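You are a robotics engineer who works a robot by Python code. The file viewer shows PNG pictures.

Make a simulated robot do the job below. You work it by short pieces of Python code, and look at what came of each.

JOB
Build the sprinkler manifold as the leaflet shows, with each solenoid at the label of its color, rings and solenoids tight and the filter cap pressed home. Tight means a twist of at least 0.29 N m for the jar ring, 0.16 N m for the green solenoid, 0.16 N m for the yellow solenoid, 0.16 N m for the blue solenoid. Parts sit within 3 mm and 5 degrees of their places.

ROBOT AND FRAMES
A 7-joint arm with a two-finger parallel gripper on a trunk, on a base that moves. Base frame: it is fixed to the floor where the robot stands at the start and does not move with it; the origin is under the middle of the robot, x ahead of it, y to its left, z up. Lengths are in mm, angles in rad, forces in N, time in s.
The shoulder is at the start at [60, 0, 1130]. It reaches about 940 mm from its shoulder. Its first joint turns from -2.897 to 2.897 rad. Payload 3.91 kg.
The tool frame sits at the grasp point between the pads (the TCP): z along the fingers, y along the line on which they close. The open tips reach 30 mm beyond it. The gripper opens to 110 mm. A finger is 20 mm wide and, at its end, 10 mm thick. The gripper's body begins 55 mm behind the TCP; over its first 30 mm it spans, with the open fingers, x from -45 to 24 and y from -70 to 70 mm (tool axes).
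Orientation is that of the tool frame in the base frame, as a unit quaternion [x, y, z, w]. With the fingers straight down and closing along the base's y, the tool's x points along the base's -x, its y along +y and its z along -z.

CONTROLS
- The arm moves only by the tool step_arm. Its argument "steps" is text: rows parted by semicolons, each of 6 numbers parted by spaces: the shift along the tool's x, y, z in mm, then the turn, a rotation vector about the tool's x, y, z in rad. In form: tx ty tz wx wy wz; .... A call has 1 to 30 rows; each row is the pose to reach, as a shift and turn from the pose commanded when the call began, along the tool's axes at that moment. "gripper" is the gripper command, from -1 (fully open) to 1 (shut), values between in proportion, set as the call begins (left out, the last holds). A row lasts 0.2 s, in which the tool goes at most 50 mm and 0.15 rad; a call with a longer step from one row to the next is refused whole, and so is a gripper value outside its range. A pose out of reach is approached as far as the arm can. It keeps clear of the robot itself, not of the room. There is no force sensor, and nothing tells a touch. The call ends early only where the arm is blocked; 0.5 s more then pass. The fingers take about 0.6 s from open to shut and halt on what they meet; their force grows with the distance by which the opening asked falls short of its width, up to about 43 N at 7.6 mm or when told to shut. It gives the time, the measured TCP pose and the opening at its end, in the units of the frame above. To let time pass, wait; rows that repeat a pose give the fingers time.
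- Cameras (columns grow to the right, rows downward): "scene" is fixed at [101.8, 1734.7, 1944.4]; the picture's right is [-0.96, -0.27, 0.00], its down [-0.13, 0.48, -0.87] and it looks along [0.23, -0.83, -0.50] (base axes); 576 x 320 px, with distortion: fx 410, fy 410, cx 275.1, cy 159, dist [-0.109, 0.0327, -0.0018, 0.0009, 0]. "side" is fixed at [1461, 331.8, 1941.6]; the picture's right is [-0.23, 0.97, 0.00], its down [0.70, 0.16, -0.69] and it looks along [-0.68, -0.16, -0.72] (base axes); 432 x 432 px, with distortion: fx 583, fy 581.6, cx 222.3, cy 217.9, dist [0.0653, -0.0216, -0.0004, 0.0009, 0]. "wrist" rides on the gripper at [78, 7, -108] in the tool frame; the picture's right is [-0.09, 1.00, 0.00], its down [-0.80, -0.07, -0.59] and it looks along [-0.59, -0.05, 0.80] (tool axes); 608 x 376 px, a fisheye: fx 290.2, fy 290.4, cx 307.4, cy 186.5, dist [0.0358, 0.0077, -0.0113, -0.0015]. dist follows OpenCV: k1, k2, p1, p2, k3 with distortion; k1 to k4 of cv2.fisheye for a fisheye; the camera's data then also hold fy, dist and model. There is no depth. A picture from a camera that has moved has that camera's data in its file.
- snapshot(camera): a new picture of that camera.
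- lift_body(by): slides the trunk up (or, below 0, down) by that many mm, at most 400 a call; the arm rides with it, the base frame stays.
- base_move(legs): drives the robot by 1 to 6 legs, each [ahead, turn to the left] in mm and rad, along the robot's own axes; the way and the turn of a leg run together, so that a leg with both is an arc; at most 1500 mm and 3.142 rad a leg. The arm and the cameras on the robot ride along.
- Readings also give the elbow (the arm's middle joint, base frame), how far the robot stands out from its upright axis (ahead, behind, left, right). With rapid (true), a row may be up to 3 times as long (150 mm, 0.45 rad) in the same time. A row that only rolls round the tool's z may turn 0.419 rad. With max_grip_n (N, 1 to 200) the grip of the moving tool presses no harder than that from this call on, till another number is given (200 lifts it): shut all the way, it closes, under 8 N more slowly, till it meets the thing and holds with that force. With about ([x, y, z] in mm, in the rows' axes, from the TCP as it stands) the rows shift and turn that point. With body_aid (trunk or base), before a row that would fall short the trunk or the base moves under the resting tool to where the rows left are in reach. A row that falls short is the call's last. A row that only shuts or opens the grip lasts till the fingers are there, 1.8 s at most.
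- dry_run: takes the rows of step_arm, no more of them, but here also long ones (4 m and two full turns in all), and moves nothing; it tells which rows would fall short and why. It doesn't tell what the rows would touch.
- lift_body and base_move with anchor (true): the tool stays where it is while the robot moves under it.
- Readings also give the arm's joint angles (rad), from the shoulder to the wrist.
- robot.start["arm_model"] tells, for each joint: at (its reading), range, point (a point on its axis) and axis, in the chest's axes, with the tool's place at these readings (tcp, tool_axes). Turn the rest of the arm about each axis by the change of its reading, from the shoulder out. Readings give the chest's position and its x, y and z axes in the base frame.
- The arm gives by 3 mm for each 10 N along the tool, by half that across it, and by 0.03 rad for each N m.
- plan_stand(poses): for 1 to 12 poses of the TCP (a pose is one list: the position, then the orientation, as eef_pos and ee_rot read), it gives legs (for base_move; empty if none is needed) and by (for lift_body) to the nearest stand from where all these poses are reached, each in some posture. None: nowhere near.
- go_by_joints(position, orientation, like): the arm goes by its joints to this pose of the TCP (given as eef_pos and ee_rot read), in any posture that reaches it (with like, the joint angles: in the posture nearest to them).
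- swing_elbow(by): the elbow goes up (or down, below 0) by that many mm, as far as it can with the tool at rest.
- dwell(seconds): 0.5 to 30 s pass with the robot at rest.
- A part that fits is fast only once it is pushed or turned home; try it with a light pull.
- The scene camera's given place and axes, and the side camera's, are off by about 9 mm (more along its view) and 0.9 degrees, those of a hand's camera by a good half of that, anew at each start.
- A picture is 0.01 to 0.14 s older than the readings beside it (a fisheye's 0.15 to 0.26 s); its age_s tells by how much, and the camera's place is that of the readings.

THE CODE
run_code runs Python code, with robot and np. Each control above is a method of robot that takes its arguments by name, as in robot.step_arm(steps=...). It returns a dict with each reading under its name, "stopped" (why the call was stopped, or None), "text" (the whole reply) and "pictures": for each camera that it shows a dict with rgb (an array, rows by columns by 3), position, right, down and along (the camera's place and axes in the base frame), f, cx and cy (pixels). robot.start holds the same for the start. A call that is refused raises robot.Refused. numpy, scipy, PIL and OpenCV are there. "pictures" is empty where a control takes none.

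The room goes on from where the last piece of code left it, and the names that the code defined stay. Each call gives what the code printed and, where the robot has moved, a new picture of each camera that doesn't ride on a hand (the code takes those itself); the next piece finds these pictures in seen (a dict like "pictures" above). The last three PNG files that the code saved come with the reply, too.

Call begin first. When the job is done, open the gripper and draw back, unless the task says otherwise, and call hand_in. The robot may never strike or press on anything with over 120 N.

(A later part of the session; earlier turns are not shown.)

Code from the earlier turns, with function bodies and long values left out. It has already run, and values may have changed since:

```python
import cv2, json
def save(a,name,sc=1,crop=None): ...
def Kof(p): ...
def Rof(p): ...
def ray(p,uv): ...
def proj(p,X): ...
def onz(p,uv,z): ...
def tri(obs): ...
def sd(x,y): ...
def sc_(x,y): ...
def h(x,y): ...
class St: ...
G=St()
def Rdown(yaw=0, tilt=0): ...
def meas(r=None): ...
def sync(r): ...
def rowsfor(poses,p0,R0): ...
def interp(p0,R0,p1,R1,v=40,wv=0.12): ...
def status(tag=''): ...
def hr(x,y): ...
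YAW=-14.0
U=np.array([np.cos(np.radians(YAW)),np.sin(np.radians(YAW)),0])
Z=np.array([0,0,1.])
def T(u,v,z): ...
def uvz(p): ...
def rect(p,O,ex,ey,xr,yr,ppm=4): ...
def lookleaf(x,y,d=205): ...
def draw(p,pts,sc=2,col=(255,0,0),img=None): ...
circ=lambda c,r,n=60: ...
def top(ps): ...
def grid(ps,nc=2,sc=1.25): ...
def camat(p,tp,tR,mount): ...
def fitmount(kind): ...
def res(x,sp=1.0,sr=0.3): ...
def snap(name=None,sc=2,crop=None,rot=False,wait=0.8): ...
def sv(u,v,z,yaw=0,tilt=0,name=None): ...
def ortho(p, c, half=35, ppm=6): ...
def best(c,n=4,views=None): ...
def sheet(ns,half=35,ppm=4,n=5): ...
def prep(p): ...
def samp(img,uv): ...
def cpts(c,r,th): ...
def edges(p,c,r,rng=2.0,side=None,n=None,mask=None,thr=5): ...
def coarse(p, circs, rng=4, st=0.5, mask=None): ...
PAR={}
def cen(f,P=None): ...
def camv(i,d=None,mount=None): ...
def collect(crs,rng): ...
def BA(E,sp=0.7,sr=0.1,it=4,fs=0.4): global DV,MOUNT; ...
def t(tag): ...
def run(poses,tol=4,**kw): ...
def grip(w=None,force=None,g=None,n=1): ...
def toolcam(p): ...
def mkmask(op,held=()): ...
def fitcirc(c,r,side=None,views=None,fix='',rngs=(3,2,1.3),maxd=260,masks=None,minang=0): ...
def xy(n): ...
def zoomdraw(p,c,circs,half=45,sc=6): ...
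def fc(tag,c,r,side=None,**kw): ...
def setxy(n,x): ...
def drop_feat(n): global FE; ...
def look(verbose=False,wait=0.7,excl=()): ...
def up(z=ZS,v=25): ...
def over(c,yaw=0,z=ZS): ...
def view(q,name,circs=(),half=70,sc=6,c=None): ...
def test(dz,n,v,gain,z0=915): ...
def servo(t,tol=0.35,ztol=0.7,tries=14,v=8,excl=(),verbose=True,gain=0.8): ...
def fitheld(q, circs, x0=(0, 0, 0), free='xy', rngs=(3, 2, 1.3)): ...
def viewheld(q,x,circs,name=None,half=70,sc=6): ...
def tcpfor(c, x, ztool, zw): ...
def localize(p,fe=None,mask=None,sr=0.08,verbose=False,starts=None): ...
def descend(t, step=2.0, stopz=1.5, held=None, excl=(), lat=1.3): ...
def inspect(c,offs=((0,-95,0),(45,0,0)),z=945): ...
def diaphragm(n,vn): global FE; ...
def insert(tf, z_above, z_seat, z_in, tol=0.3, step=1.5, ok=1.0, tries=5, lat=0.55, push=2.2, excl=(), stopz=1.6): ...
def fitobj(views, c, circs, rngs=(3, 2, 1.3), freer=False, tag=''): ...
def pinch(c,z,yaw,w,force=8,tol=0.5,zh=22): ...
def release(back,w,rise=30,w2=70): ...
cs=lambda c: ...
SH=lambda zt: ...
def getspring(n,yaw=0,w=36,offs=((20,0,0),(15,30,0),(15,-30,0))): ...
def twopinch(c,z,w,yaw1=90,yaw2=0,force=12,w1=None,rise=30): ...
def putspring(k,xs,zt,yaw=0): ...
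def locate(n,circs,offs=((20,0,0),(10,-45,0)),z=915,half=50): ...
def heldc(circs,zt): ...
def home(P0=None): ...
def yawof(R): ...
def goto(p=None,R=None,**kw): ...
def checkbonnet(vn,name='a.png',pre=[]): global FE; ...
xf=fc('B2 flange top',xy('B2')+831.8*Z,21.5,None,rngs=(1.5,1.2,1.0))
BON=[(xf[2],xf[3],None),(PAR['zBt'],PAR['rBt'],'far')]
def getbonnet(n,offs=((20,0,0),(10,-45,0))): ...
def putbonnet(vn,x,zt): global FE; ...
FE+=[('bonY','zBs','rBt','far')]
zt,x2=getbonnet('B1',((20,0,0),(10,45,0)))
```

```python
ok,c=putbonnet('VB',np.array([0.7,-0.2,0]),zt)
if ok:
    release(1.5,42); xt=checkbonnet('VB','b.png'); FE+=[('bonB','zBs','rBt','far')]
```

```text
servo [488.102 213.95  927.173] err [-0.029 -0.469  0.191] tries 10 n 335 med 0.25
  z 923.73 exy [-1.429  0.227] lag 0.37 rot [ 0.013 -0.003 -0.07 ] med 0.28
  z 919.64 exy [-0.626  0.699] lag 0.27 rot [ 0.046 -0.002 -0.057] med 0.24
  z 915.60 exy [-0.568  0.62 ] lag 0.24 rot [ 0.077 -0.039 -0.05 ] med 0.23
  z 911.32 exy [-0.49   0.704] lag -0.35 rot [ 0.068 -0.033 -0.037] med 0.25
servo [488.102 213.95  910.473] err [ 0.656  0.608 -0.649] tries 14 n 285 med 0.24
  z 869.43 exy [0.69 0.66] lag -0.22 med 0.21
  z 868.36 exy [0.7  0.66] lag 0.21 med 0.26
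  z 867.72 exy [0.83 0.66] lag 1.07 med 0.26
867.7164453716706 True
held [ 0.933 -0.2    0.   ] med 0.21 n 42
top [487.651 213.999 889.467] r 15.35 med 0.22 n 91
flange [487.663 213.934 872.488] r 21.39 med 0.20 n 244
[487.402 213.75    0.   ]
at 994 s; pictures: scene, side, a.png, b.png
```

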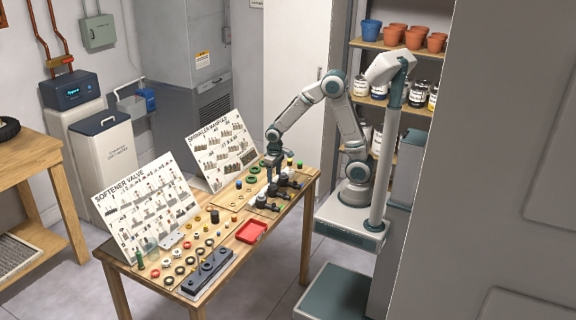

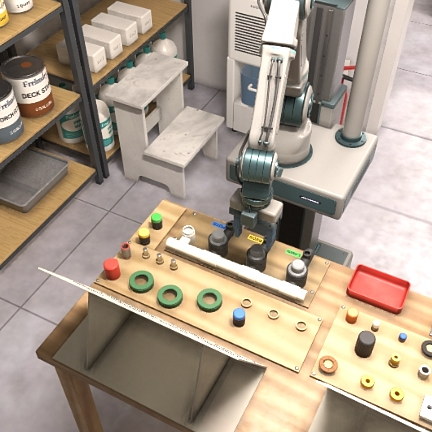

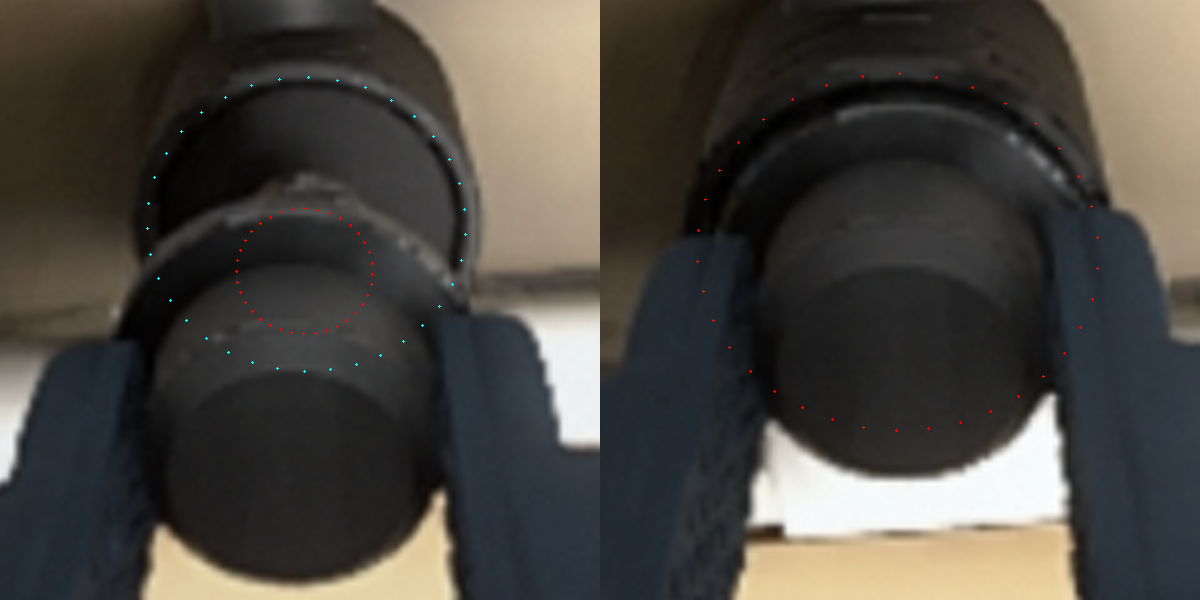

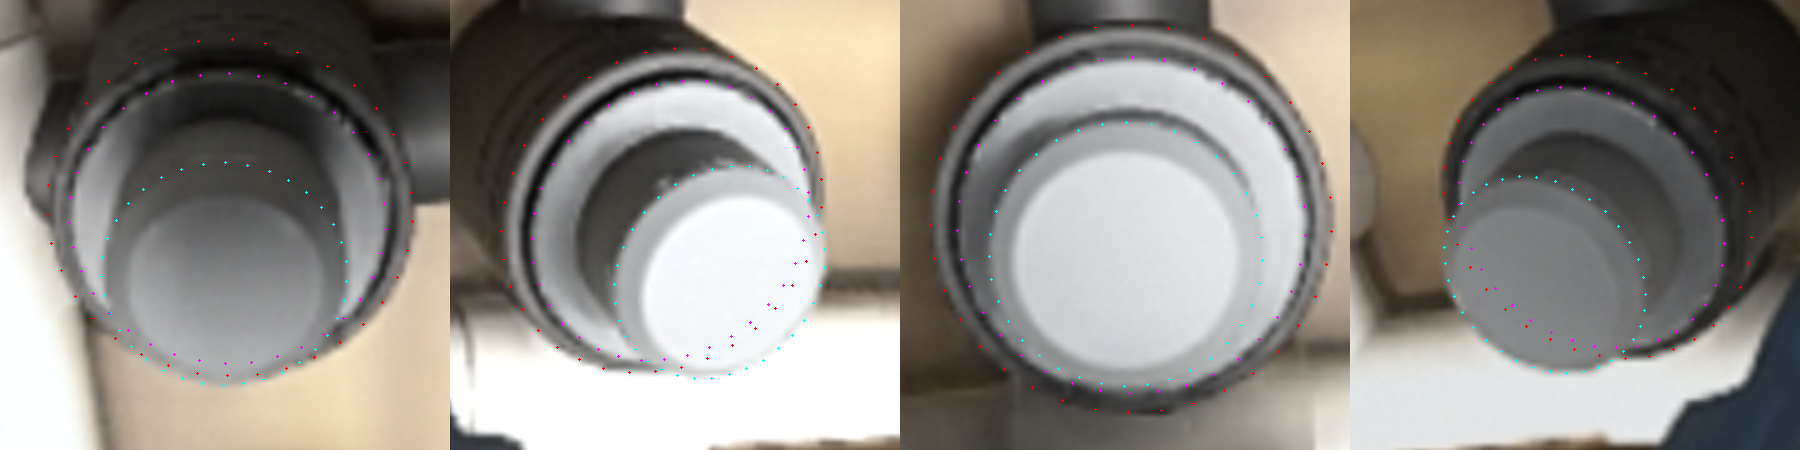

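```python
RING=[(PAR['zR'],PAR['rRi'],None),(PAR['zR'],PAR['rRo'],'far')]
def getring(n,offs=((20,0,0),(10,-45,0))):
    c,a=locate(n,RING,offs,half=60); save(a,'a.png')
    qa,qb,op=pinch(c,862.5,0,72,force=15,zh=28,tol=0.4); assert 55<op<61
    zt=qb['true'][2]; H=heldc(RING,zt); G.held=[(30,zt-843.5,zt-826)]
    print('expected x',(qb['true']-c)@U,'before grip',(qa['true']-c)@U); fitheld(qa,heldc(RING,qa['true'][2]),rngs=(1.5,1.2)); x1=fitheld(qb,H,rngs=(2,1.5,1.2))
    goto(G.p+25*Z,v=6,show=False); q2=look(); x2=fitheld(q2,H,x1,rngs=(1.5,1.2)); fitheld(q2,H,x2,free='xyz',rngs=(1.5,1.2))
    save(np.hstack([a,viewheld(q2,x2,H,half=60,sc=5)]),'a.png')
    return zt,x2
zt,x2=getring('R3')
```

```text
R3 at [637.893 271.743] dr 0.00 med 0.27 n 174
  was [637.898 271.642]
servo [637.893 271.743 862.5  ] err [-0.307 -0.171 -0.294] tries 5 n 301 med 0.22
opening 57.2 tcp [637.768 271.83  863.041] moved [0.181 0.258 0.835] sd [0.06 0.09 0.07]
expected x -0.12552144149728686 before grip -0.30699120585723233
held [-0.132 -0.017  0.   ] med 0.25 n 94
held [ 0.051 -0.143  0.   ] med 0.26 n 81
held [ 0.133 -0.163  0.   ] med 0.27 n 77
held [ 0.558 -0.108 -0.566] med 0.22 n 77
at 1014 s; pictures: scene, side, a.png
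```

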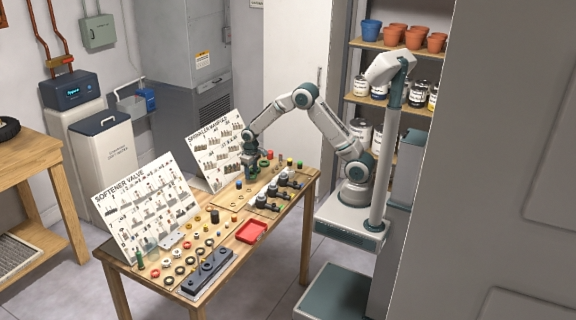

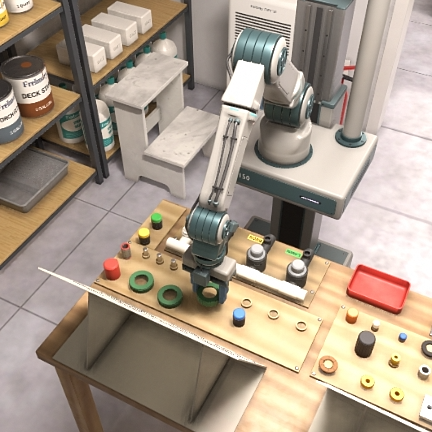

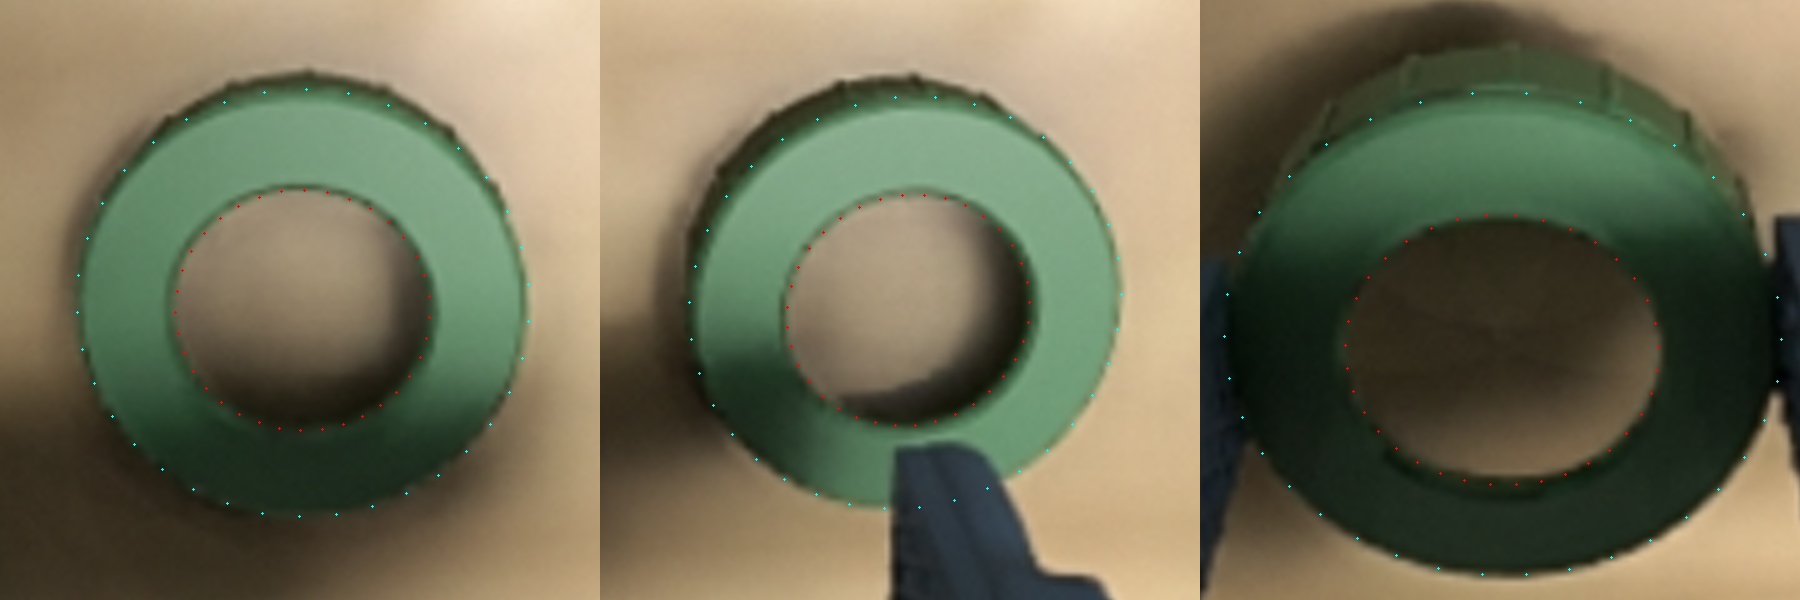

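```python
def ringon(vn,x,zt):
    zb=zt-826.9; c=xy(vn); over(c); goto(np.r_[c[:2],912+zb],v=20,show=False); q0=look()
    fitobj([q0],c,[(872.4,21.45,'near')],tag='bonnet flange',rngs=(1.5,1.2)); print(uvz(c)); drop_feat('bon'+vn[1])
    tf=lambda z:tcpfor(c,x,zb,z)
    servo(tf(894),tol=0.8,v=5)
    servo(tf(881.5),tol=0.35,v=4)
    q=descend(tf(873),step=3.0,stopz=2.0,lat=1.5)
    assert q['true'][2]-zb<875
    servo(tf(873),tol=0.35,v=4)
    q=descend(tf(857),step=1.5,stopz=1.7,lat=1.3); z=q['true'][2]-zb; print('ring bottom',z)
    fitheld(q,heldc(RING,zt),x,rngs=(1.5,1.2))
    save(np.hstack([view(q0,None,[(c+871*Z,25)],half=70,sc=5,c=c+900*Z),view(q,None,[(c+889.4*Z,15.35)],half=70,sc=5)]),'a.png')
    return c,zb
c,zb=ringon('VY',np.array([0.2,-0.15,0]),zt)
```

```text
note: off by [-3.762 -1.996  0.1  ] deg 0.3
Traceback (most recent call last):
  File "code60", line 15, in <module>
    c,zb=ringon('VY',np.array([0.2,-0.15,0]),zt)
         ~~~~~~^^^^^^^^^^^^^^^^^^^^^^^^^^^^^^^^^
  File "code60", line 4, in ringon
    fitobj([q0],c,[(872.4,21.45,'near')],tag='bonnet flange',rngs=(1.5,1.2)); print(uvz(c)); drop_feat('bon'+vn[1])
    ~~~~~~^^^^^^^^^^^^^^^^^^^^^^^^^^^^^^^^^^^^^^^^^^^^^^^^^^^^^^^^^^^^^^^^^^
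  File "code38", line 12, in fitobj
    o=least_squares(rf,x[fi],loss='cauchy',f_scale=rng/4); x[fi]=o.x
  File "code38", line 11, in rf
    return np.concatenate([((proj(p,cpts(o[:3]+z*Z,r+o[3],e[0]))-e[1])*e[2]).sum(1)*np.sqrt(e[3]) for p,z,r,e in Es])
           ~~~~~~~~~~~~~~^^^^^^^^^^^^^^^^^^^^^^^^^^^^^^^^^^^^^^^^^^^^^^^^^^^^^^^^^^^^^^^^^^^^^^^^^^^^^^^^^^^^^^^^^^^^
ValueError: need at least one array to concatenate
at 1017 s; pictures: scene, side
```

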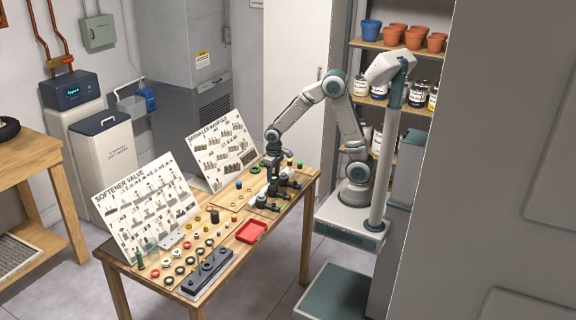

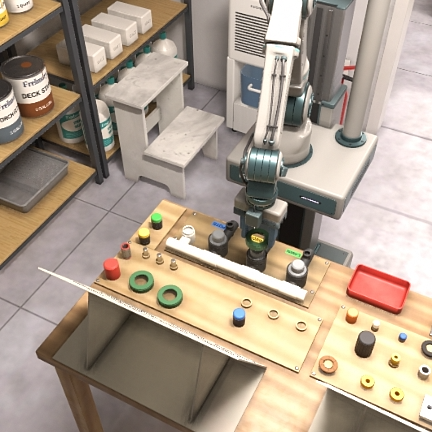

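```python
def ringon(vn,x,zt):
    zb=zt-826.9; c=xy(vn); over(c); goto(np.r_[c[:2],912+zb],v=20,show=False); q0=look()
    drop_feat('bon'+vn[1])
    tf=lambda z:tcpfor(c,x,zb,z)
    servo(tf(895),tol=0.8,v=5)
    servo(tf(881.5),tol=0.35,v=4)
    q=descend(tf(873),step=3.0,stopz=2.0,lat=1.5)
    assert q['true'][2]-zb<875
    servo(tf(873),tol=0.35,v=4)
    q=descend(tf(857),step=1.5,stopz=1.7,lat=1.3); z=q['true'][2]-zb; print('ring bottom',z)
    fitheld(q,heldc(RING,zt),x,rngs=(1.5,1.2))
    save(np.hstack([view(q0,None,[(c+871*Z,25)],half=70,sc=5,c=c+900*Z),view(q,None,[(c+889.4*Z,15.35)],half=70,sc=5)]),'a.png')
    return c,zb
c,zb=ringon('VY',np.array([0.2,-0.15,0]),zt)
```

```text
servo [486.251 318.932 931.141] err [-0.096 -0.127 -0.616] tries 1 n 247 med 0.24
servo [486.251 318.932 917.641] err [-0.028  0.267  0.44 ] tries 1 n 237 med 0.25
  z 914.92 exy [-0.104  0.325] lag -0.16 rot [0.08  0.034 0.169] med 0.26
  z 912.45 exy [0.089 0.412] lag 0.36 rot [0.065 0.04  0.177] med 0.23
  z 909.75 exy [-0.583  0.131] lag 0.61 rot [0.082 0.022 0.177] med 0.23
servo [486.251 318.932 909.141] err [ 0.137 -0.232  0.337] tries 6 n 240 med 0.22
  z 907.76 exy [ 0.267 -0.094] lag -0.21 rot [0.066 0.046 0.154] med 0.23
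  z 906.61 exy [ 0.281 -0.035] lag 0.14 rot [0.082 0.036 0.175] med 0.24
  z 904.90 exy [-0.163 -0.086] lag -0.07 rot [0.069 0.033 0.173] med 0.24
  z 903.75 exy [-0.2   -0.164] lag 0.27 rot [0.063 0.041 0.178] med 0.25
  z 902.27 exy [-0.403 -0.494] lag 0.30 rot [0.064 0.024 0.162] med 0.26
  z 902.25 exy [-0.395 -0.5  ] lag 1.77 rot [0.069 0.028 0.165] med 0.26
  contact
ring bottom 866.1085749279312
held [ 0.166 -0.462  0.   ] med 0.36 n 59
at 1042 s; pictures: scene, side, a.png
```

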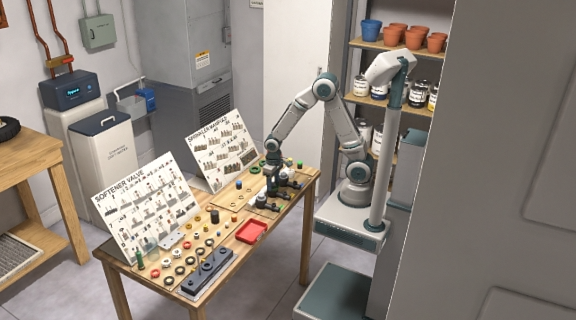

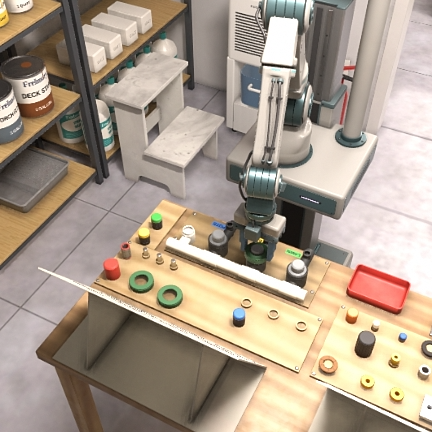

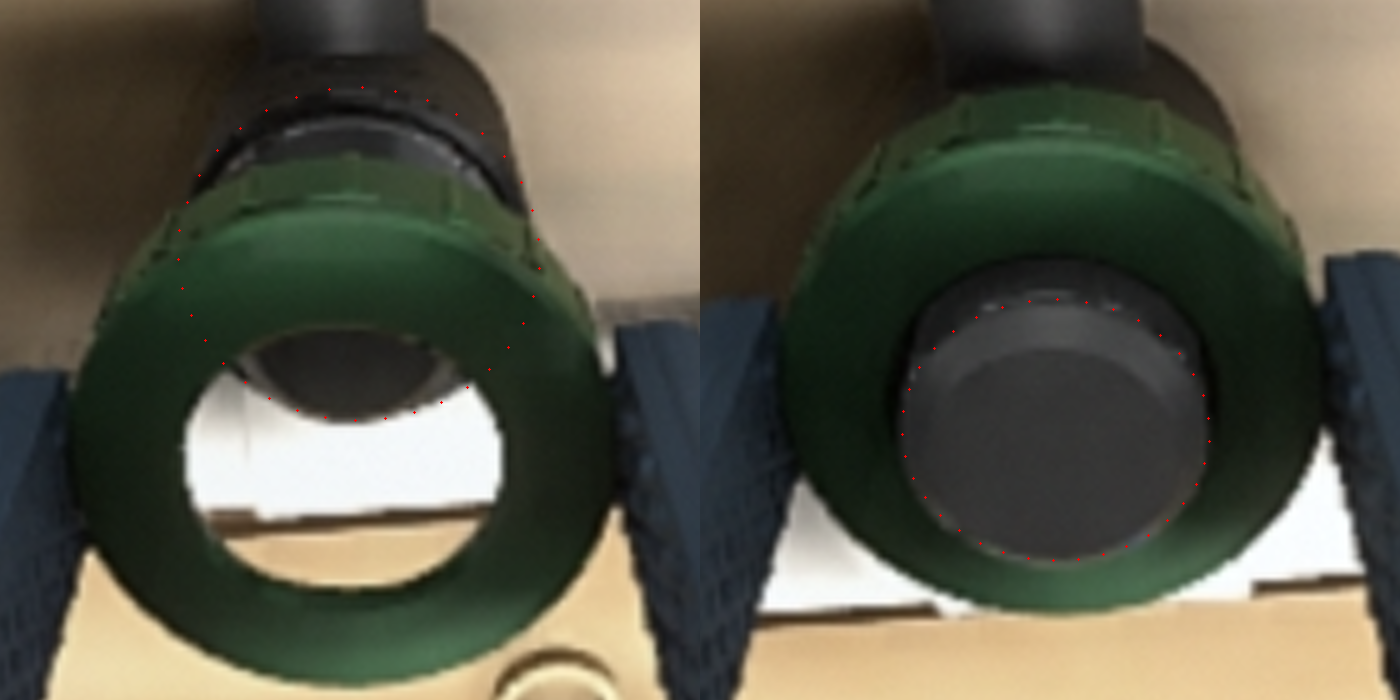

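```python
def strip(q,r,z0,z1,a0=-60,a1=60,ppd=4):
    # unrolled near wall of a held cylinder, tool frame (tool +x faces the camera)
    tc=toolcam(q); A,Zs=np.meshgrid(np.radians(np.arange(a0,a1,1/ppd)),np.linspace(z0,z1,24))
    uv=proj(tc,np.c_[r*np.cos(A).ravel(),r*np.sin(A).ravel(),Zs.ravel()]).astype(np.float32)
    return cv2.remap(q['rgb'],uv[:,0].reshape(A.shape),uv[:,1].reshape(A.shape),cv2.INTER_CUBIC)
def lookturn():
    p=snap(wait=0.8); m=mkmask(p['open'],G.held); p['mask']=m
    q=localize(p,FE,m,sr=0.4); G.d=q['d'][:3].copy(); G.q=q
    q['rr']=np.degrees((p['Rt']*p['cmdR'].inv()).as_rotvec()); return q
def stripimg(ss,gain=True):
    out=[]
    for s_ in ss:
        g=s_.astype(np.float32).mean(2); g=g/(cv2.GaussianBlur(g,(0,0),10)+2); out+=[np.clip((g-1)*500+128,0,255).astype(np.uint8),np.zeros((2,g.shape[1]),np.uint8)]
    return cv2.resize(np.vstack(out),None,fx=2,fy=1.5)
def turn(c,deg,step,zb,r,zs,press=1.5,maxlag=1.0,pitch=0.0,follow=True):
    # clockwise by deg; keeps the axis on c and a light push
    ss=[strip(G.q,r,*zs)]; y=yawof(G.R); n=int(round(deg/step)); q=G.q
    for k in range(n):
        y-=step; t=np.r_[c[:2]-G.dxy,q['true'][2]-G.dz0-press-pitch*step/360] if follow else G.p
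        goto(t,Rdown(YAW+y),wv=0.14,show=False); q=lookturn(); ss.append(strip(q,r,*zs))
        print('yaw %.0f'%y,'z %.2f'%(q['true'][2]-zb),'exy',uvz(q['true']-c)[:2].round(2),'lagz %.1f'%(G.d[2]-G.dz0),'twist vis %.2f read %.2f'%(q['d'][5],q['rr'][2]),'tilt',q['d'][3:5].round(2),'open',q['open'],'med %.2f n %d'%(q['med'],q['n']),'q7 %.2f'%q['q'][6])
        if min(q['d'][5],q['rr'][2])>maxlag: print('twist limit'); break
    return ss
G.dxy=G.d[:2].copy()*0.5; G.dz0=G.d[2]-1.6; print(G.d)
ss=turn(c,90,15,zb,29.3,(zb-12,zb-3))
save(stripimg(ss),'a.png'); view(G.q,'b.png',[],half=80,sc=4)
```

```text
[-0.597 -0.386  2.319]
yaw -15 z 865.95 exy [-0.31 -0.81] lagz 1.3 twist vis 0.21 read 0.04 tilt [0.63 0.06] open 57.5 med 0.25 n 224 q7 0.49
yaw -30 z 865.85 exy [-0.25  0.22] lagz 1.4 twist vis 0.02 read -0.05 tilt [ 0.09 -0.16] open 57.5 med 0.26 n 244 q7 0.71
yaw -45 z 865.72 exy [-0.2   0.28] lagz 1.4 twist vis 0.14 read 0.08 tilt [ 0.08 -0.17] open 57.5 med 0.24 n 329 q7 0.93
yaw -60 z 865.98 exy [-0.08  0.61] lagz 1.8 twist vis 0.03 read 0.10 tilt [-0.01 -0.09] open 57.5 med 0.22 n 283 q7 1.15
yaw -75 z 866.04 exy [0.32 0.62] lagz 1.6 twist vis -0.05 read 0.05 tilt [0.21 0.1 ] open 57.5 med 0.25 n 260 q7 1.36
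yaw -90 z 866.04 exy [0.68 0.63] lagz 1.5 twist vis -0.11 read 0.03 tilt [0.19 0.12] open 57.5 med 0.20 n 188 q7 1.58
at 1051 s; pictures: scene, side, a.png, b.png
```

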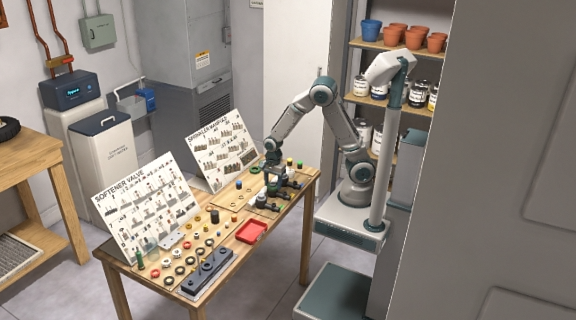

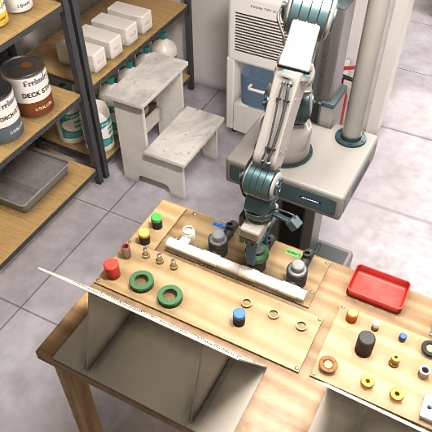

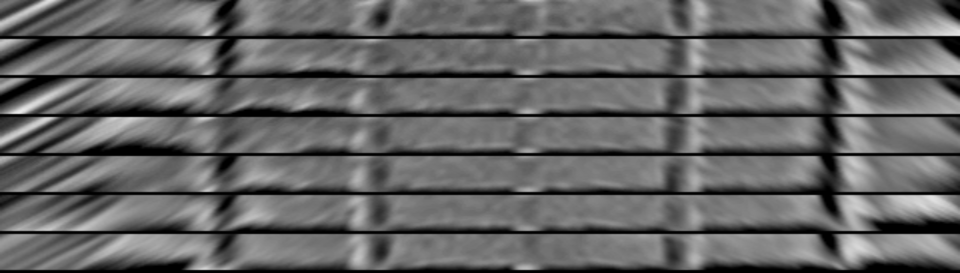

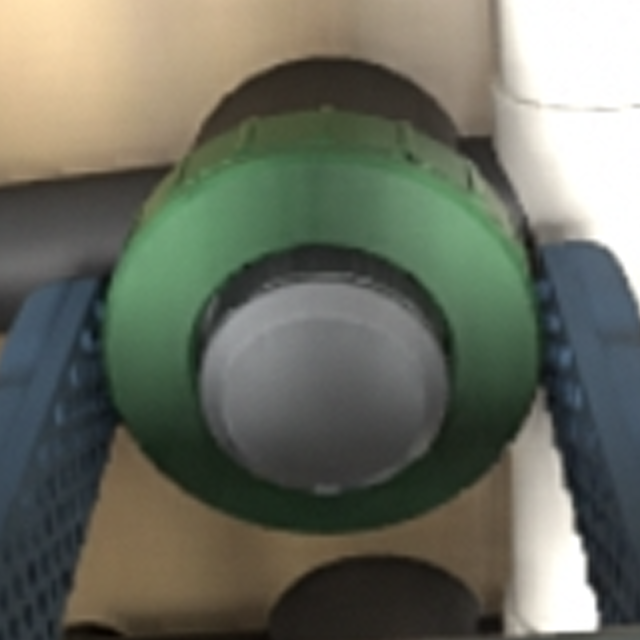

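```python
ss=turn(c,60,15,zb,29.3,(zb-12,zb-3))
save(stripimg(ss),'a.png'); view(G.q,'b.png',[],half=80,sc=4); print(G.last['joint angles'],G.last['elbow'])
```

```text
yaw -105 z 865.72 exy [0.56 0.26] lagz 1.2 twist vis -0.00 read 0.08 tilt [ 0.19 -0.09] open 57.5 med 0.18 n 176 q7 1.79
yaw -120 z 865.32 exy [0.25 0.47] lagz 1.1 twist vis -0.16 read -0.10 tilt [-0.04 -0.  ] open 57.5 med 0.20 n 199 q7 2.01
yaw -135 z 865.11 exy [0.37 0.02] lagz 1.3 twist vis -0.20 read -0.26 tilt [ 0.16 -0.16] open 57.5 med 0.17 n 229 q7 2.22
yaw -150 z 865.05 exy [ 0.38 -0.08] lagz 1.4 twist vis -0.20 read -0.24 tilt [ 0.05 -0.29] open 57.5 med 0.19 n 206 q7 2.43
[-0.784, 0.445, -0.616, 2.231, 0.471, 0.586, 2.433] [334.9, 266.8, 1377.3]
at 1057 s; pictures: scene, side, a.png, b.png
```

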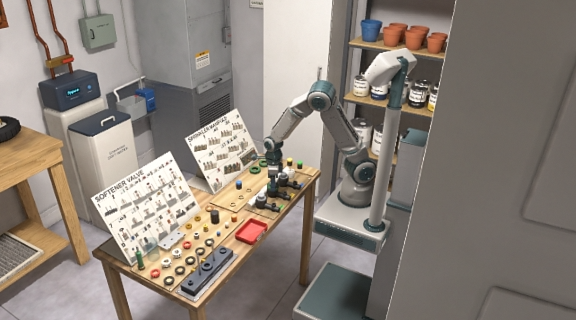

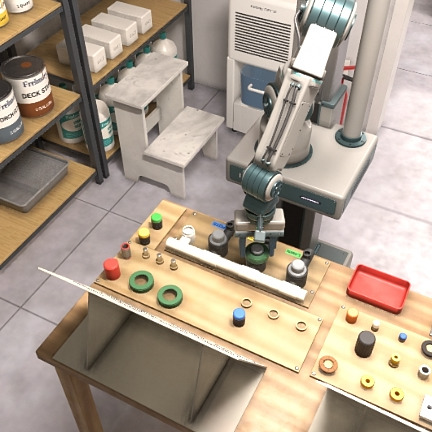

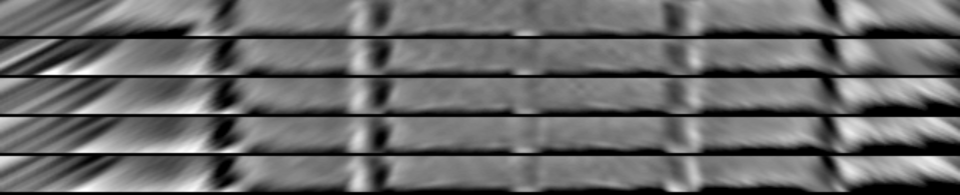

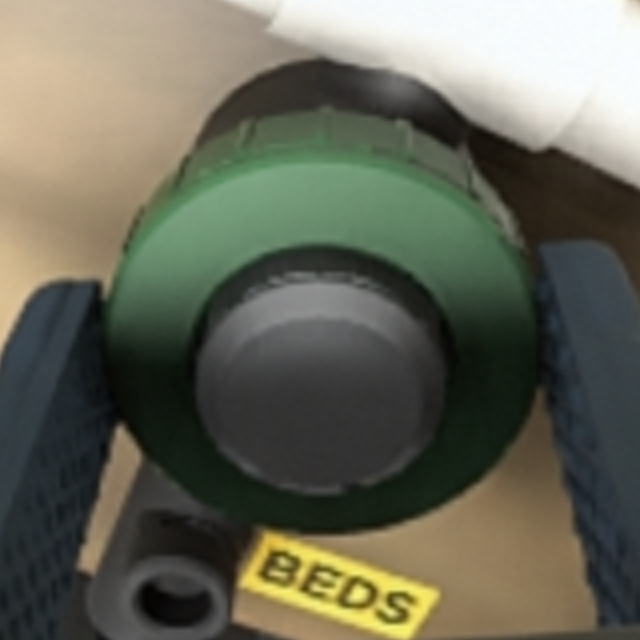

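```python
def regrip(c,yaw,w,force,ztcp=None,rise=15,tol=0.5):
    ztcp=G.q['true'][2] if ztcp is None else ztcp
    goto(G.p+1.0*Z,show=False); grip(w,n=2); goto(G.p+rise*Z,v=8,show=False)
    goto(np.r_[c[:2],G.p[2]],Rdown(YAW+yaw),wv=0.14,show=False); G.d=np.zeros(3); look()
    q=servo(np.r_[c[:2],ztcp],tol=tol,v=5); d0=G.d.copy()
    op=grip(g=1,force=force,n=2); q=lookturn(); G.dxy=d0[:2]*0.5; G.dz0=d0[2]
    print('regrip open',op,'exy',uvz(q['true']-c)[:2].round(2),'z',q['true'][2].round(2),'twist vis %.2f read %.2f'%(q['d'][5],q['rr'][2]))
    return q
zring=G.q['true'][2]-zb
q=regrip(c,135,72,15); zb=q['true'][2]-zring
ss=turn(c,150,15,zb,29.3,(zb-12,zb-3),press=1.0,pitch=4)
save(stripimg(ss),'a.png'); view(G.q,'b.png',[],half=80,sc=4)
```

```text
servo [486.051 318.782 901.191] err [ 0.261 -0.168 -0.34 ] tries 2 n 291 med 0.21
regrip open 56.6 exy [-0.23 -0.23] z 900.94 twist vis 0.10 read 0.08
yaw 120 z 864.79 exy [-0.51 -0.36] lagz 0.9 twist vis -0.01 read 0.01 tilt [ 0.02 -0.25] open 56.6 med 0.16 n 213 q7 -1.52
yaw 105 z 864.91 exy [-0.37 -0.01] lagz 1.3 twist vis -0.16 read -0.11 tilt [-0.06 -0.09] open 56.6 med 0.23 n 200 q7 -1.31
yaw 90 z 864.99 exy [-0.18 -0.02] lagz 1.2 twist vis 0.01 read 0.03 tilt [-0.12  0.09] open 56.6 med 0.18 n 210 q7 -1.09
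yaw 75 z 864.73 exy [-0.17 -0.11] lagz 0.9 twist vis -0.26 read -0.17 tilt [ 0.1  -0.06] open 56.6 med 0.15 n 203 q7 -0.88
yaw 60 z 864.28 exy [-0.16  0.13] lagz 0.7 twist vis -0.22 read -0.10 tilt [ 0.02 -0.01] open 56.3 med 0.21 n 221 q7 -0.66
yaw 45 z 864.34 exy [-0.19  0.04] lagz 1.2 twist vis 0.07 read 0.10 tilt [ 0.06 -0.21] open 56.3 med 0.18 n 167 q7 -0.45
yaw 30 z 864.26 exy [-0.09 -0.01] lagz 1.1 twist vis -0.12 read -0.13 tilt [ 0.08 -0.25] open 56.3 med 0.16 n 191 q7 -0.22
yaw 15 z 863.94 exy [-0.05 -0.29] lagz 0.8 twist vis -0.13 read -0.20 tilt [ 0.16 -0.33] open 56.1 med 0.29 n 240 q7 -0.00
yaw 0 z 863.76 exy [-0.08 -0.68] lagz 1.0 twist vis 0.02 read -0.14 tilt [ 0.48 -0.05] open 56.1 med 0.24 n 237 q7 0.21
yaw -15 z 863.62 exy [-0.25 -0.8 ] lagz 1.0 twist vis 0.07 read -0.18 tilt [ 0.45 -0.08] open 56.0 med 0.23 n 223 q7 0.43
at 1088 s; pictures: scene, side, a.png, b.png
```

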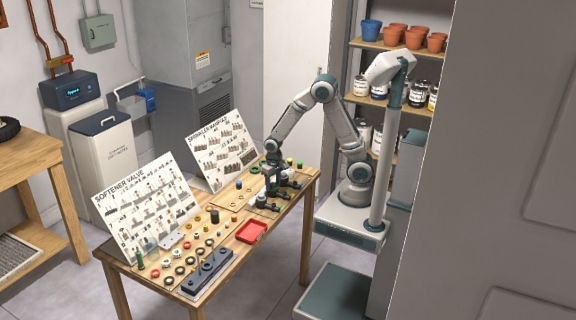

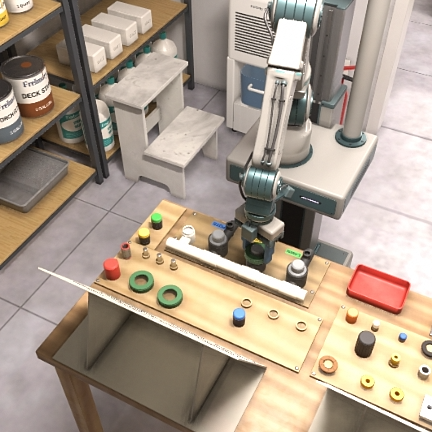

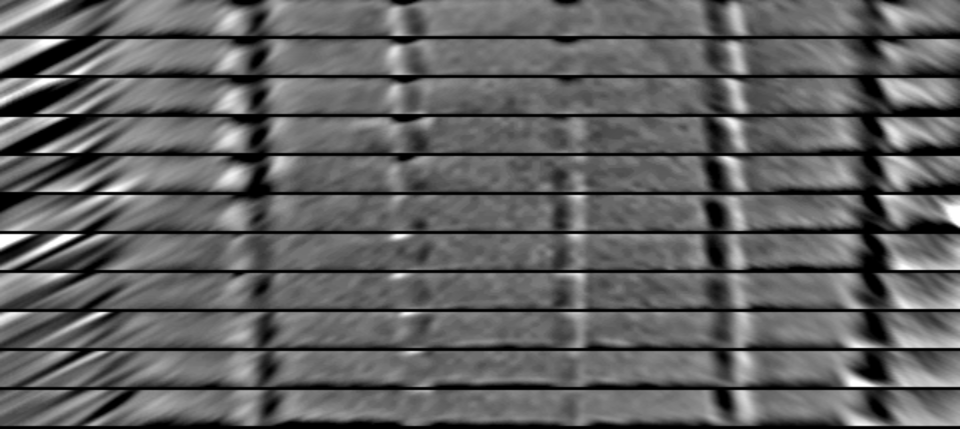

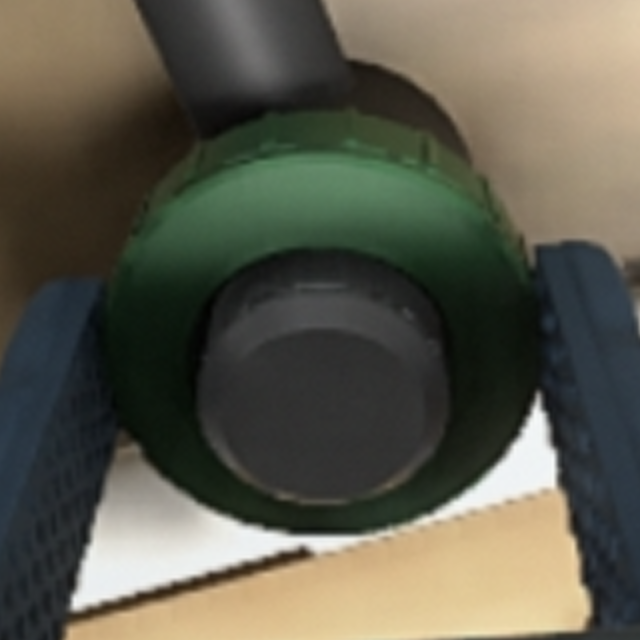

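```python
ss=turn(c,135,7.5,zb,29.3,(zb-12,zb-3),press=1.0,pitch=4,maxlag=0.8)
save(stripimg(ss),'a.png'); view(G.q,'b.png',[],half=80,sc=4)
```

```text
yaw -22 z 863.70 exy [-0.21  0.23] lagz 1.2 twist vis -0.14 read -0.12 tilt [-0.16 -0.3 ] open 56.0 med 0.28 n 224 q7 0.55
yaw -30 z 863.50 exy [-0.16  0.15] lagz 0.9 twist vis -0.04 read -0.05 tilt [-0.06 -0.28] open 56.0 med 0.27 n 234 q7 0.65
yaw -38 z 863.45 exy [-0.19  0.25] lagz 1.0 twist vis 0.01 read -0.04 tilt [-0.17 -0.3 ] open 56.0 med 0.31 n 255 q7 0.76
yaw -45 z 863.40 exy [-0.08  0.23] lagz 1.0 twist vis 0.02 read -0.08 tilt [ 0.09 -0.16] open 56.0 med 0.30 n 323 q7 0.86
yaw -52 z 863.44 exy [-0.01  0.14] lagz 1.1 twist vis 0.03 read 0.01 tilt [ 0.2  -0.09] open 56.0 med 0.24 n 320 q7 0.96
yaw -60 z 863.84 exy [0.16 0.54] lagz 1.5 twist vis -0.11 read 0.01 tilt [0.15 0.08] open 56.0 med 0.21 n 281 q7 1.07
yaw -68 z 863.88 exy [0.32 0.52] lagz 1.1 twist vis -0.09 read 0.10 tilt [0.13 0.15] open 56.0 med 0.25 n 252 q7 1.18
yaw -75 z 863.82 exy [0.41 0.6 ] lagz 1.0 twist vis -0.09 read 0.13 tilt [0.03 0.12] open 56.0 med 0.22 n 258 q7 1.29
yaw -82 z 863.64 exy [0.37 0.36] lagz 0.9 twist vis -0.04 read 0.01 tilt [0.19 0.04] open 56.0 med 0.19 n 199 q7 1.40
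yaw -90 z 863.69 exy [0.62 0.44] lagz 1.1 twist vis 0.03 read 0.19 tilt [0.1  0.09] open 56.0 med 0.20 n 188 q7 1.50
yaw -98 z 863.79 exy [0.69 0.12] lagz 1.2 twist vis 0.13 read 0.06 tilt [0.34 0.06] open 56.0 med 0.17 n 188 q7 1.61
yaw -105 z 863.39 exy [0.33 0.02] lagz 0.7 twist vis 0.00 read -0.07 tilt [ 0.2  -0.22] open 56.0 med 0.18 n 173 q7 1.71
yaw -112 z 863.25 exy [ 0.42 -0.15] lagz 0.9 twist vis -0.05 read -0.01 tilt [ 0.27 -0.09] open 56.0 med 0.23 n 198 q7 1.82
yaw -120 z 863.01 exy [0.21 0.03] lagz 0.8 twist vis -0.08 read -0.10 tilt [0.05 0.13] open 55.9 med 0.19 n 197 q7 1.93
yaw -128 z 862.86 exy [-0.   -0.06] lagz 0.9 twist vis -0.04 read -0.07 tilt [ 0.11 -0.08] open 55.9 med 0.18 n 199 q7 2.03
yaw -135 z 862.88 exy [ 0.19 -0.32] lagz 1.1 twist vis -0.19 read -0.15 tilt [ 0.19 -0.13] open 55.9 med 0.18 n 207 q7 2.14
yaw -142 z 862.92 exy [ 0.16 -0.29] lagz 1.1 twist vis -0.07 read -0.07 tilt [ 0.15 -0.24] open 55.9 med 0.20 n 210 q7 2.24
yaw -150 z 862.81 exy [ 0.06 -0.27] lagz 1.0 twist vis -0.07 read 0.10 tilt [ 0.07 -0.09] open 55.9 med 0.17 n 203 q7 2.35
at 1112 s; pictures: scene, side, a.png, b.png
```

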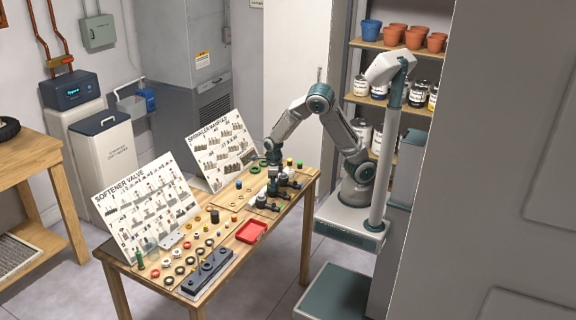

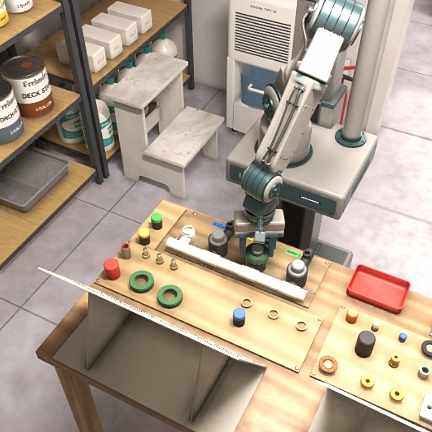

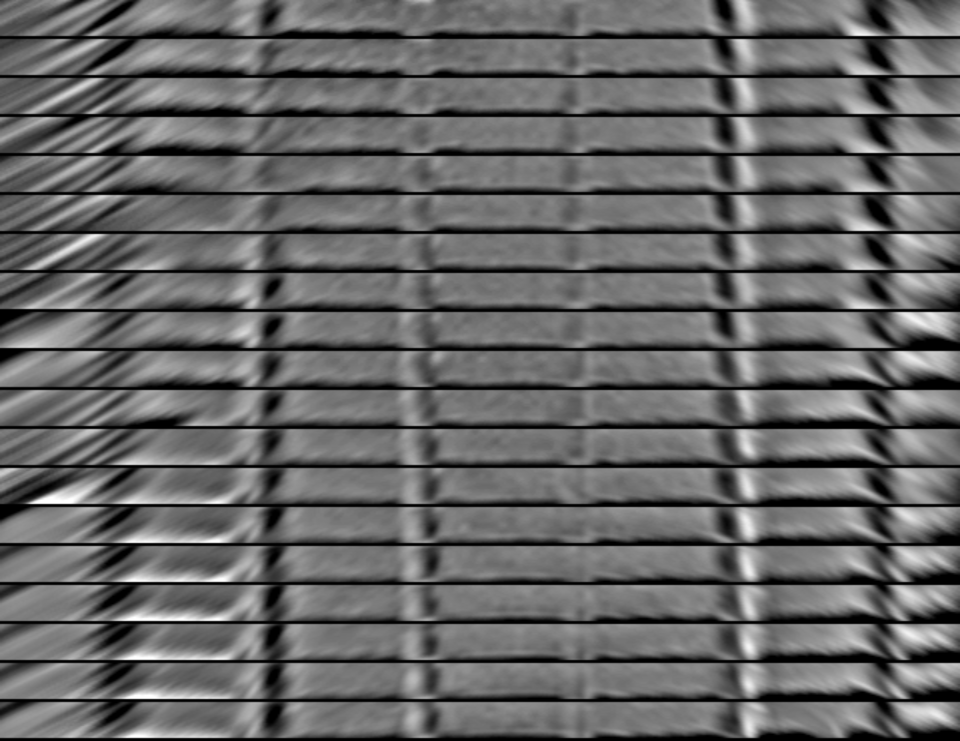

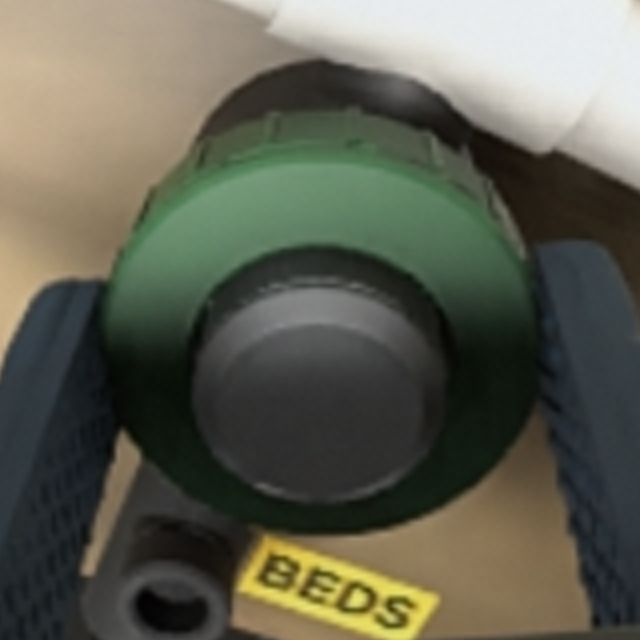

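```python
def prof(s_,lo=90,hi=390):
    g=s_.astype(np.float32).mean(2)[2:18].mean(0); g=g/(cv2.GaussianBlur(g[None],(0,0),10)[0]+2)-1
    return g
def slip(s0,s1,mx=36,lo=100,hi=400):
    a,b=prof(s0),prof(s1); sh=np.arange(-mx,mx+1)
    cc=np.array([np.corrcoef(a[lo:hi],b[lo+k:hi+k])[0,1] for k in sh]); k=cc.argmax()
    return sh[k]/4,cc[k]
def turn(c,deg,step,zb,r,zs,press=1.0,maxlag=1.0,pitch=3.0,maxslip=2.5,quiet=False):
    ss=[strip(G.q,r,*zs)]; y=yawof(G.R); n=int(round(deg/step)); q=G.q; why=None
    for k in range(n):
        y-=step; t=np.r_[c[:2]-G.dxy,q['true'][2]-G.dz0-press-pitch*step/360]
        goto(t,Rdown(YAW+y),wv=0.14,show=False); q=lookturn(); ss.append(strip(q,r,*zs)); sl,cc=slip(ss[-2],ss[-1])
        print('yaw %.0f'%y,'z %.2f'%(q['true'][2]-zb),'exy',uvz(q['true']-c)[:2].round(1),'lagz %.1f'%(G.d[2]-G.dz0),'twist %.2f/%.2f'%(q['d'][5],q['rr'][2]),'slip %.2f (%.2f)'%(sl,cc),'open',q['open'],'med %.2f'%q['med'])
        if min(q['d'][5],q['rr'][2])>maxlag: why='twist'; break
        if abs(sl)>maxslip and cc>0.5: why='slip'; break
    print('stop:',why); return ss,why
zring=G.q['true'][2]-zb
q=regrip(c,135,72,15); zb=q['true'][2]-zring
ss,why=turn(c,285,7.5,zb,29.3,(zb-12,zb-3),maxlag=0.8)
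save(stripimg(ss[-16:]),'a.png'); view(G.q,'b.png',[],half=80,sc=4)
```

```text
servo [486.051 318.782 898.701] err [-0.18   0.259 -0.262] tries 3 n 289 med 0.19
regrip open 57.6 exy [-0.41 -0.  ] z 898.15 twist vis 0.10 read 0.02
yaw 128 z 862.62 exy [-0.6 -0.1] lagz 0.9 twist -0.07/0.01 slip 0.00 (0.94) open 57.6 med 0.18
yaw 120 z 862.54 exy [-0.7 -0.1] lagz 1.0 twist 0.07/0.10 slip -0.25 (0.96) open 57.6 med 0.15
yaw 112 z 862.53 exy [-0.5 -0. ] lagz 1.1 twist -0.09/-0.15 slip 0.00 (0.95) open 57.6 med 0.19
yaw 105 z 862.60 exy [-0.3  0.4] lagz 1.1 twist 0.09/0.21 slip 0.00 (0.95) open 57.6 med 0.20
yaw 98 z 862.58 exy [-0.1  0.6] lagz 1.0 twist -0.02/0.01 slip 0.00 (0.95) open 57.6 med 0.20
yaw 90 z 862.47 exy [-0.2  0.5] lagz 1.0 twist 0.16/0.35 slip 0.00 (0.96) open 57.6 med 0.18
yaw 82 z 862.37 exy [-0.2  0.5] lagz 1.0 twist 0.06/0.06 slip 0.00 (0.96) open 57.6 med 0.20
yaw 75 z 862.53 exy [0.  0.3] lagz 1.2 twist 0.13/0.18 slip 0.00 (0.95) open 57.6 med 0.16
yaw 68 z 862.32 exy [0.  0.3] lagz 0.9 twist 0.10/0.25 slip 0.00 (0.95) open 57.6 med 0.19
yaw 60 z 862.10 exy [0.1 0.5] lagz 0.8 twist -0.12/-0.20 slip 0.00 (0.95) open 57.6 med 0.22
yaw 52 z 862.13 exy [0.2 0.4] lagz 1.1 twist 0.22/0.29 slip 0.00 (0.96) open 57.6 med 0.22
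yaw 45 z 862.22 exy [0.2 0.3] lagz 1.1 twist 0.23/0.32 slip 0.00 (0.96) open 57.6 med 0.17
yaw 38 z 862.16 exy [0.3 0.2] lagz 1.0 twist 0.16/0.15 slip 0.00 (0.97) open 57.6 med 0.19
yaw 30 z 862.24 exy [0.3 0.2] lagz 1.1 twist 0.11/0.10 slip 0.00 (0.95) open 57.6 med 0.22
yaw 22 z 862.12 exy [0.4 0.1] lagz 0.9 twist 0.32/0.33 slip 0.00 (0.95) open 57.6 med 0.19
yaw 15 z 862.06 exy [ 0.5 -0.3] lagz 1.0 twist 0.00/0.03 slip 0.00 (0.96) open 57.6 med 0.27
yaw 8 z 861.92 exy [ 0.6 -0.5] lagz 0.9 twist 0.15/-0.04 slip 0.00 (0.95) open 57.6 med 0.26
yaw 0 z 861.93 exy [ 0.6 -0.8] lagz 1.1 twist 0.16/-0.01 slip 0.00 (0.97) open 57.6 med 0.29
yaw -8 z 861.91 exy [ 0.5 -0.9] lagz 1.0 twist 0.03/-0.06 slip 0.00 (0.96) open 57.6 med 0.27
yaw -15 z 861.82 exy [0.6 0.1] lagz 1.0 twist 0.01/0.04 slip 0.00 (0.95) open 57.2 med 0.22
yaw -22 z 861.87 exy [ 0.4 -0. ] lagz 1.1 twist 0.06/0.14 slip 0.00 (0.96) open 57.2 med 0.29
yaw -30 z 861.73 exy [ 0.4 -0.1] lagz 0.9 twist -0.16/-0.31 slip 0.00 (0.96) open 57.2 med 0.29
yaw -38 z 861.66 exy [ 0.3 -0.1] lagz 1.0 twist -0.10/-0.20 slip 0.00 (0.98) open 57.2 med 0.23
yaw -45 z 861.57 exy [ 0.3 -0.3] lagz 1.0 twist -0.03/-0.08 slip 0.00 (0.98) open 57.2 med 0.25
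yaw -52 z 861.69 exy [ 0.3 -0.2] lagz 1.2 twist -0.02/-0.09 slip 0.00 (0.98) open 57.2 med 0.27
yaw -60 z 862.08 exy [0.4 0. ] lagz 1.4 twist -0.14/0.01 slip 0.00 (0.95) open 57.2 med 0.23
yaw -68 z 862.13 exy [ 0.6 -0. ] lagz 1.1 twist -0.09/-0.06 slip 0.00 (0.94) open 57.2 med 0.23
yaw -75 z 862.02 exy [0.5 0. ] lagz 1.0 twist -0.15/-0.03 slip 0.00 (0.96) open 57.2 med 0.21
yaw -82 z 861.90 exy [ 0.5 -0.1] lagz 0.9 twist -0.05/0.01 slip 0.00 (0.97) open 57.2 med 0.19
yaw -90 z 861.76 exy [ 0.5 -0.3] lagz 0.9 twist -0.17/-0.13 slip 0.00 (0.98) open 57.2 med 0.16
yaw -98 z 861.90 exy [ 0.5 -0.4] lagz 1.2 twist 0.07/0.15 slip -0.25 (0.95) open 57.2 med 0.23
yaw -105 z 861.65 exy [ 0.2 -0.4] lagz 0.8 twist 0.07/0.08 slip 0.00 (0.96) open 57.2 med 0.21
yaw -112 z 861.53 exy [ 0.2 -0.5] lagz 0.9 twist 0.14/0.25 slip 0.00 (0.96) open 57.2 med 0.24
yaw -120 z 861.28 exy [-0.1 -0.3] lagz 0.8 twist 0.07/0.16 slip 0.00 (0.98) open 57.2 med 0.19
yaw -128 z 861.21 exy [-0.1 -0.4] lagz 1.0 twist 0.21/0.29 slip 0.00 (0.98) open 57.2 med 0.19
yaw -135 z 861.10 exy [-0.2 -0.5] lagz 1.0 twist 0.04/0.10 slip 0.00 (0.99) open 57.2 med 0.19
yaw -142 z 861.06 exy [-0.2 -0.5] lagz 1.0 twist 0.05/0.15 slip 0.00 (0.98) open 57.2 med 0.19
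yaw -150 z 861.04 exy [-0.2 -0.4] lagz 1.0 twist -0.10/-0.02 slip 0.00 (0.99) open 57.2 med 0.24
stop: None
at 1181 s; pictures: scene, side, a.png, b.png
```

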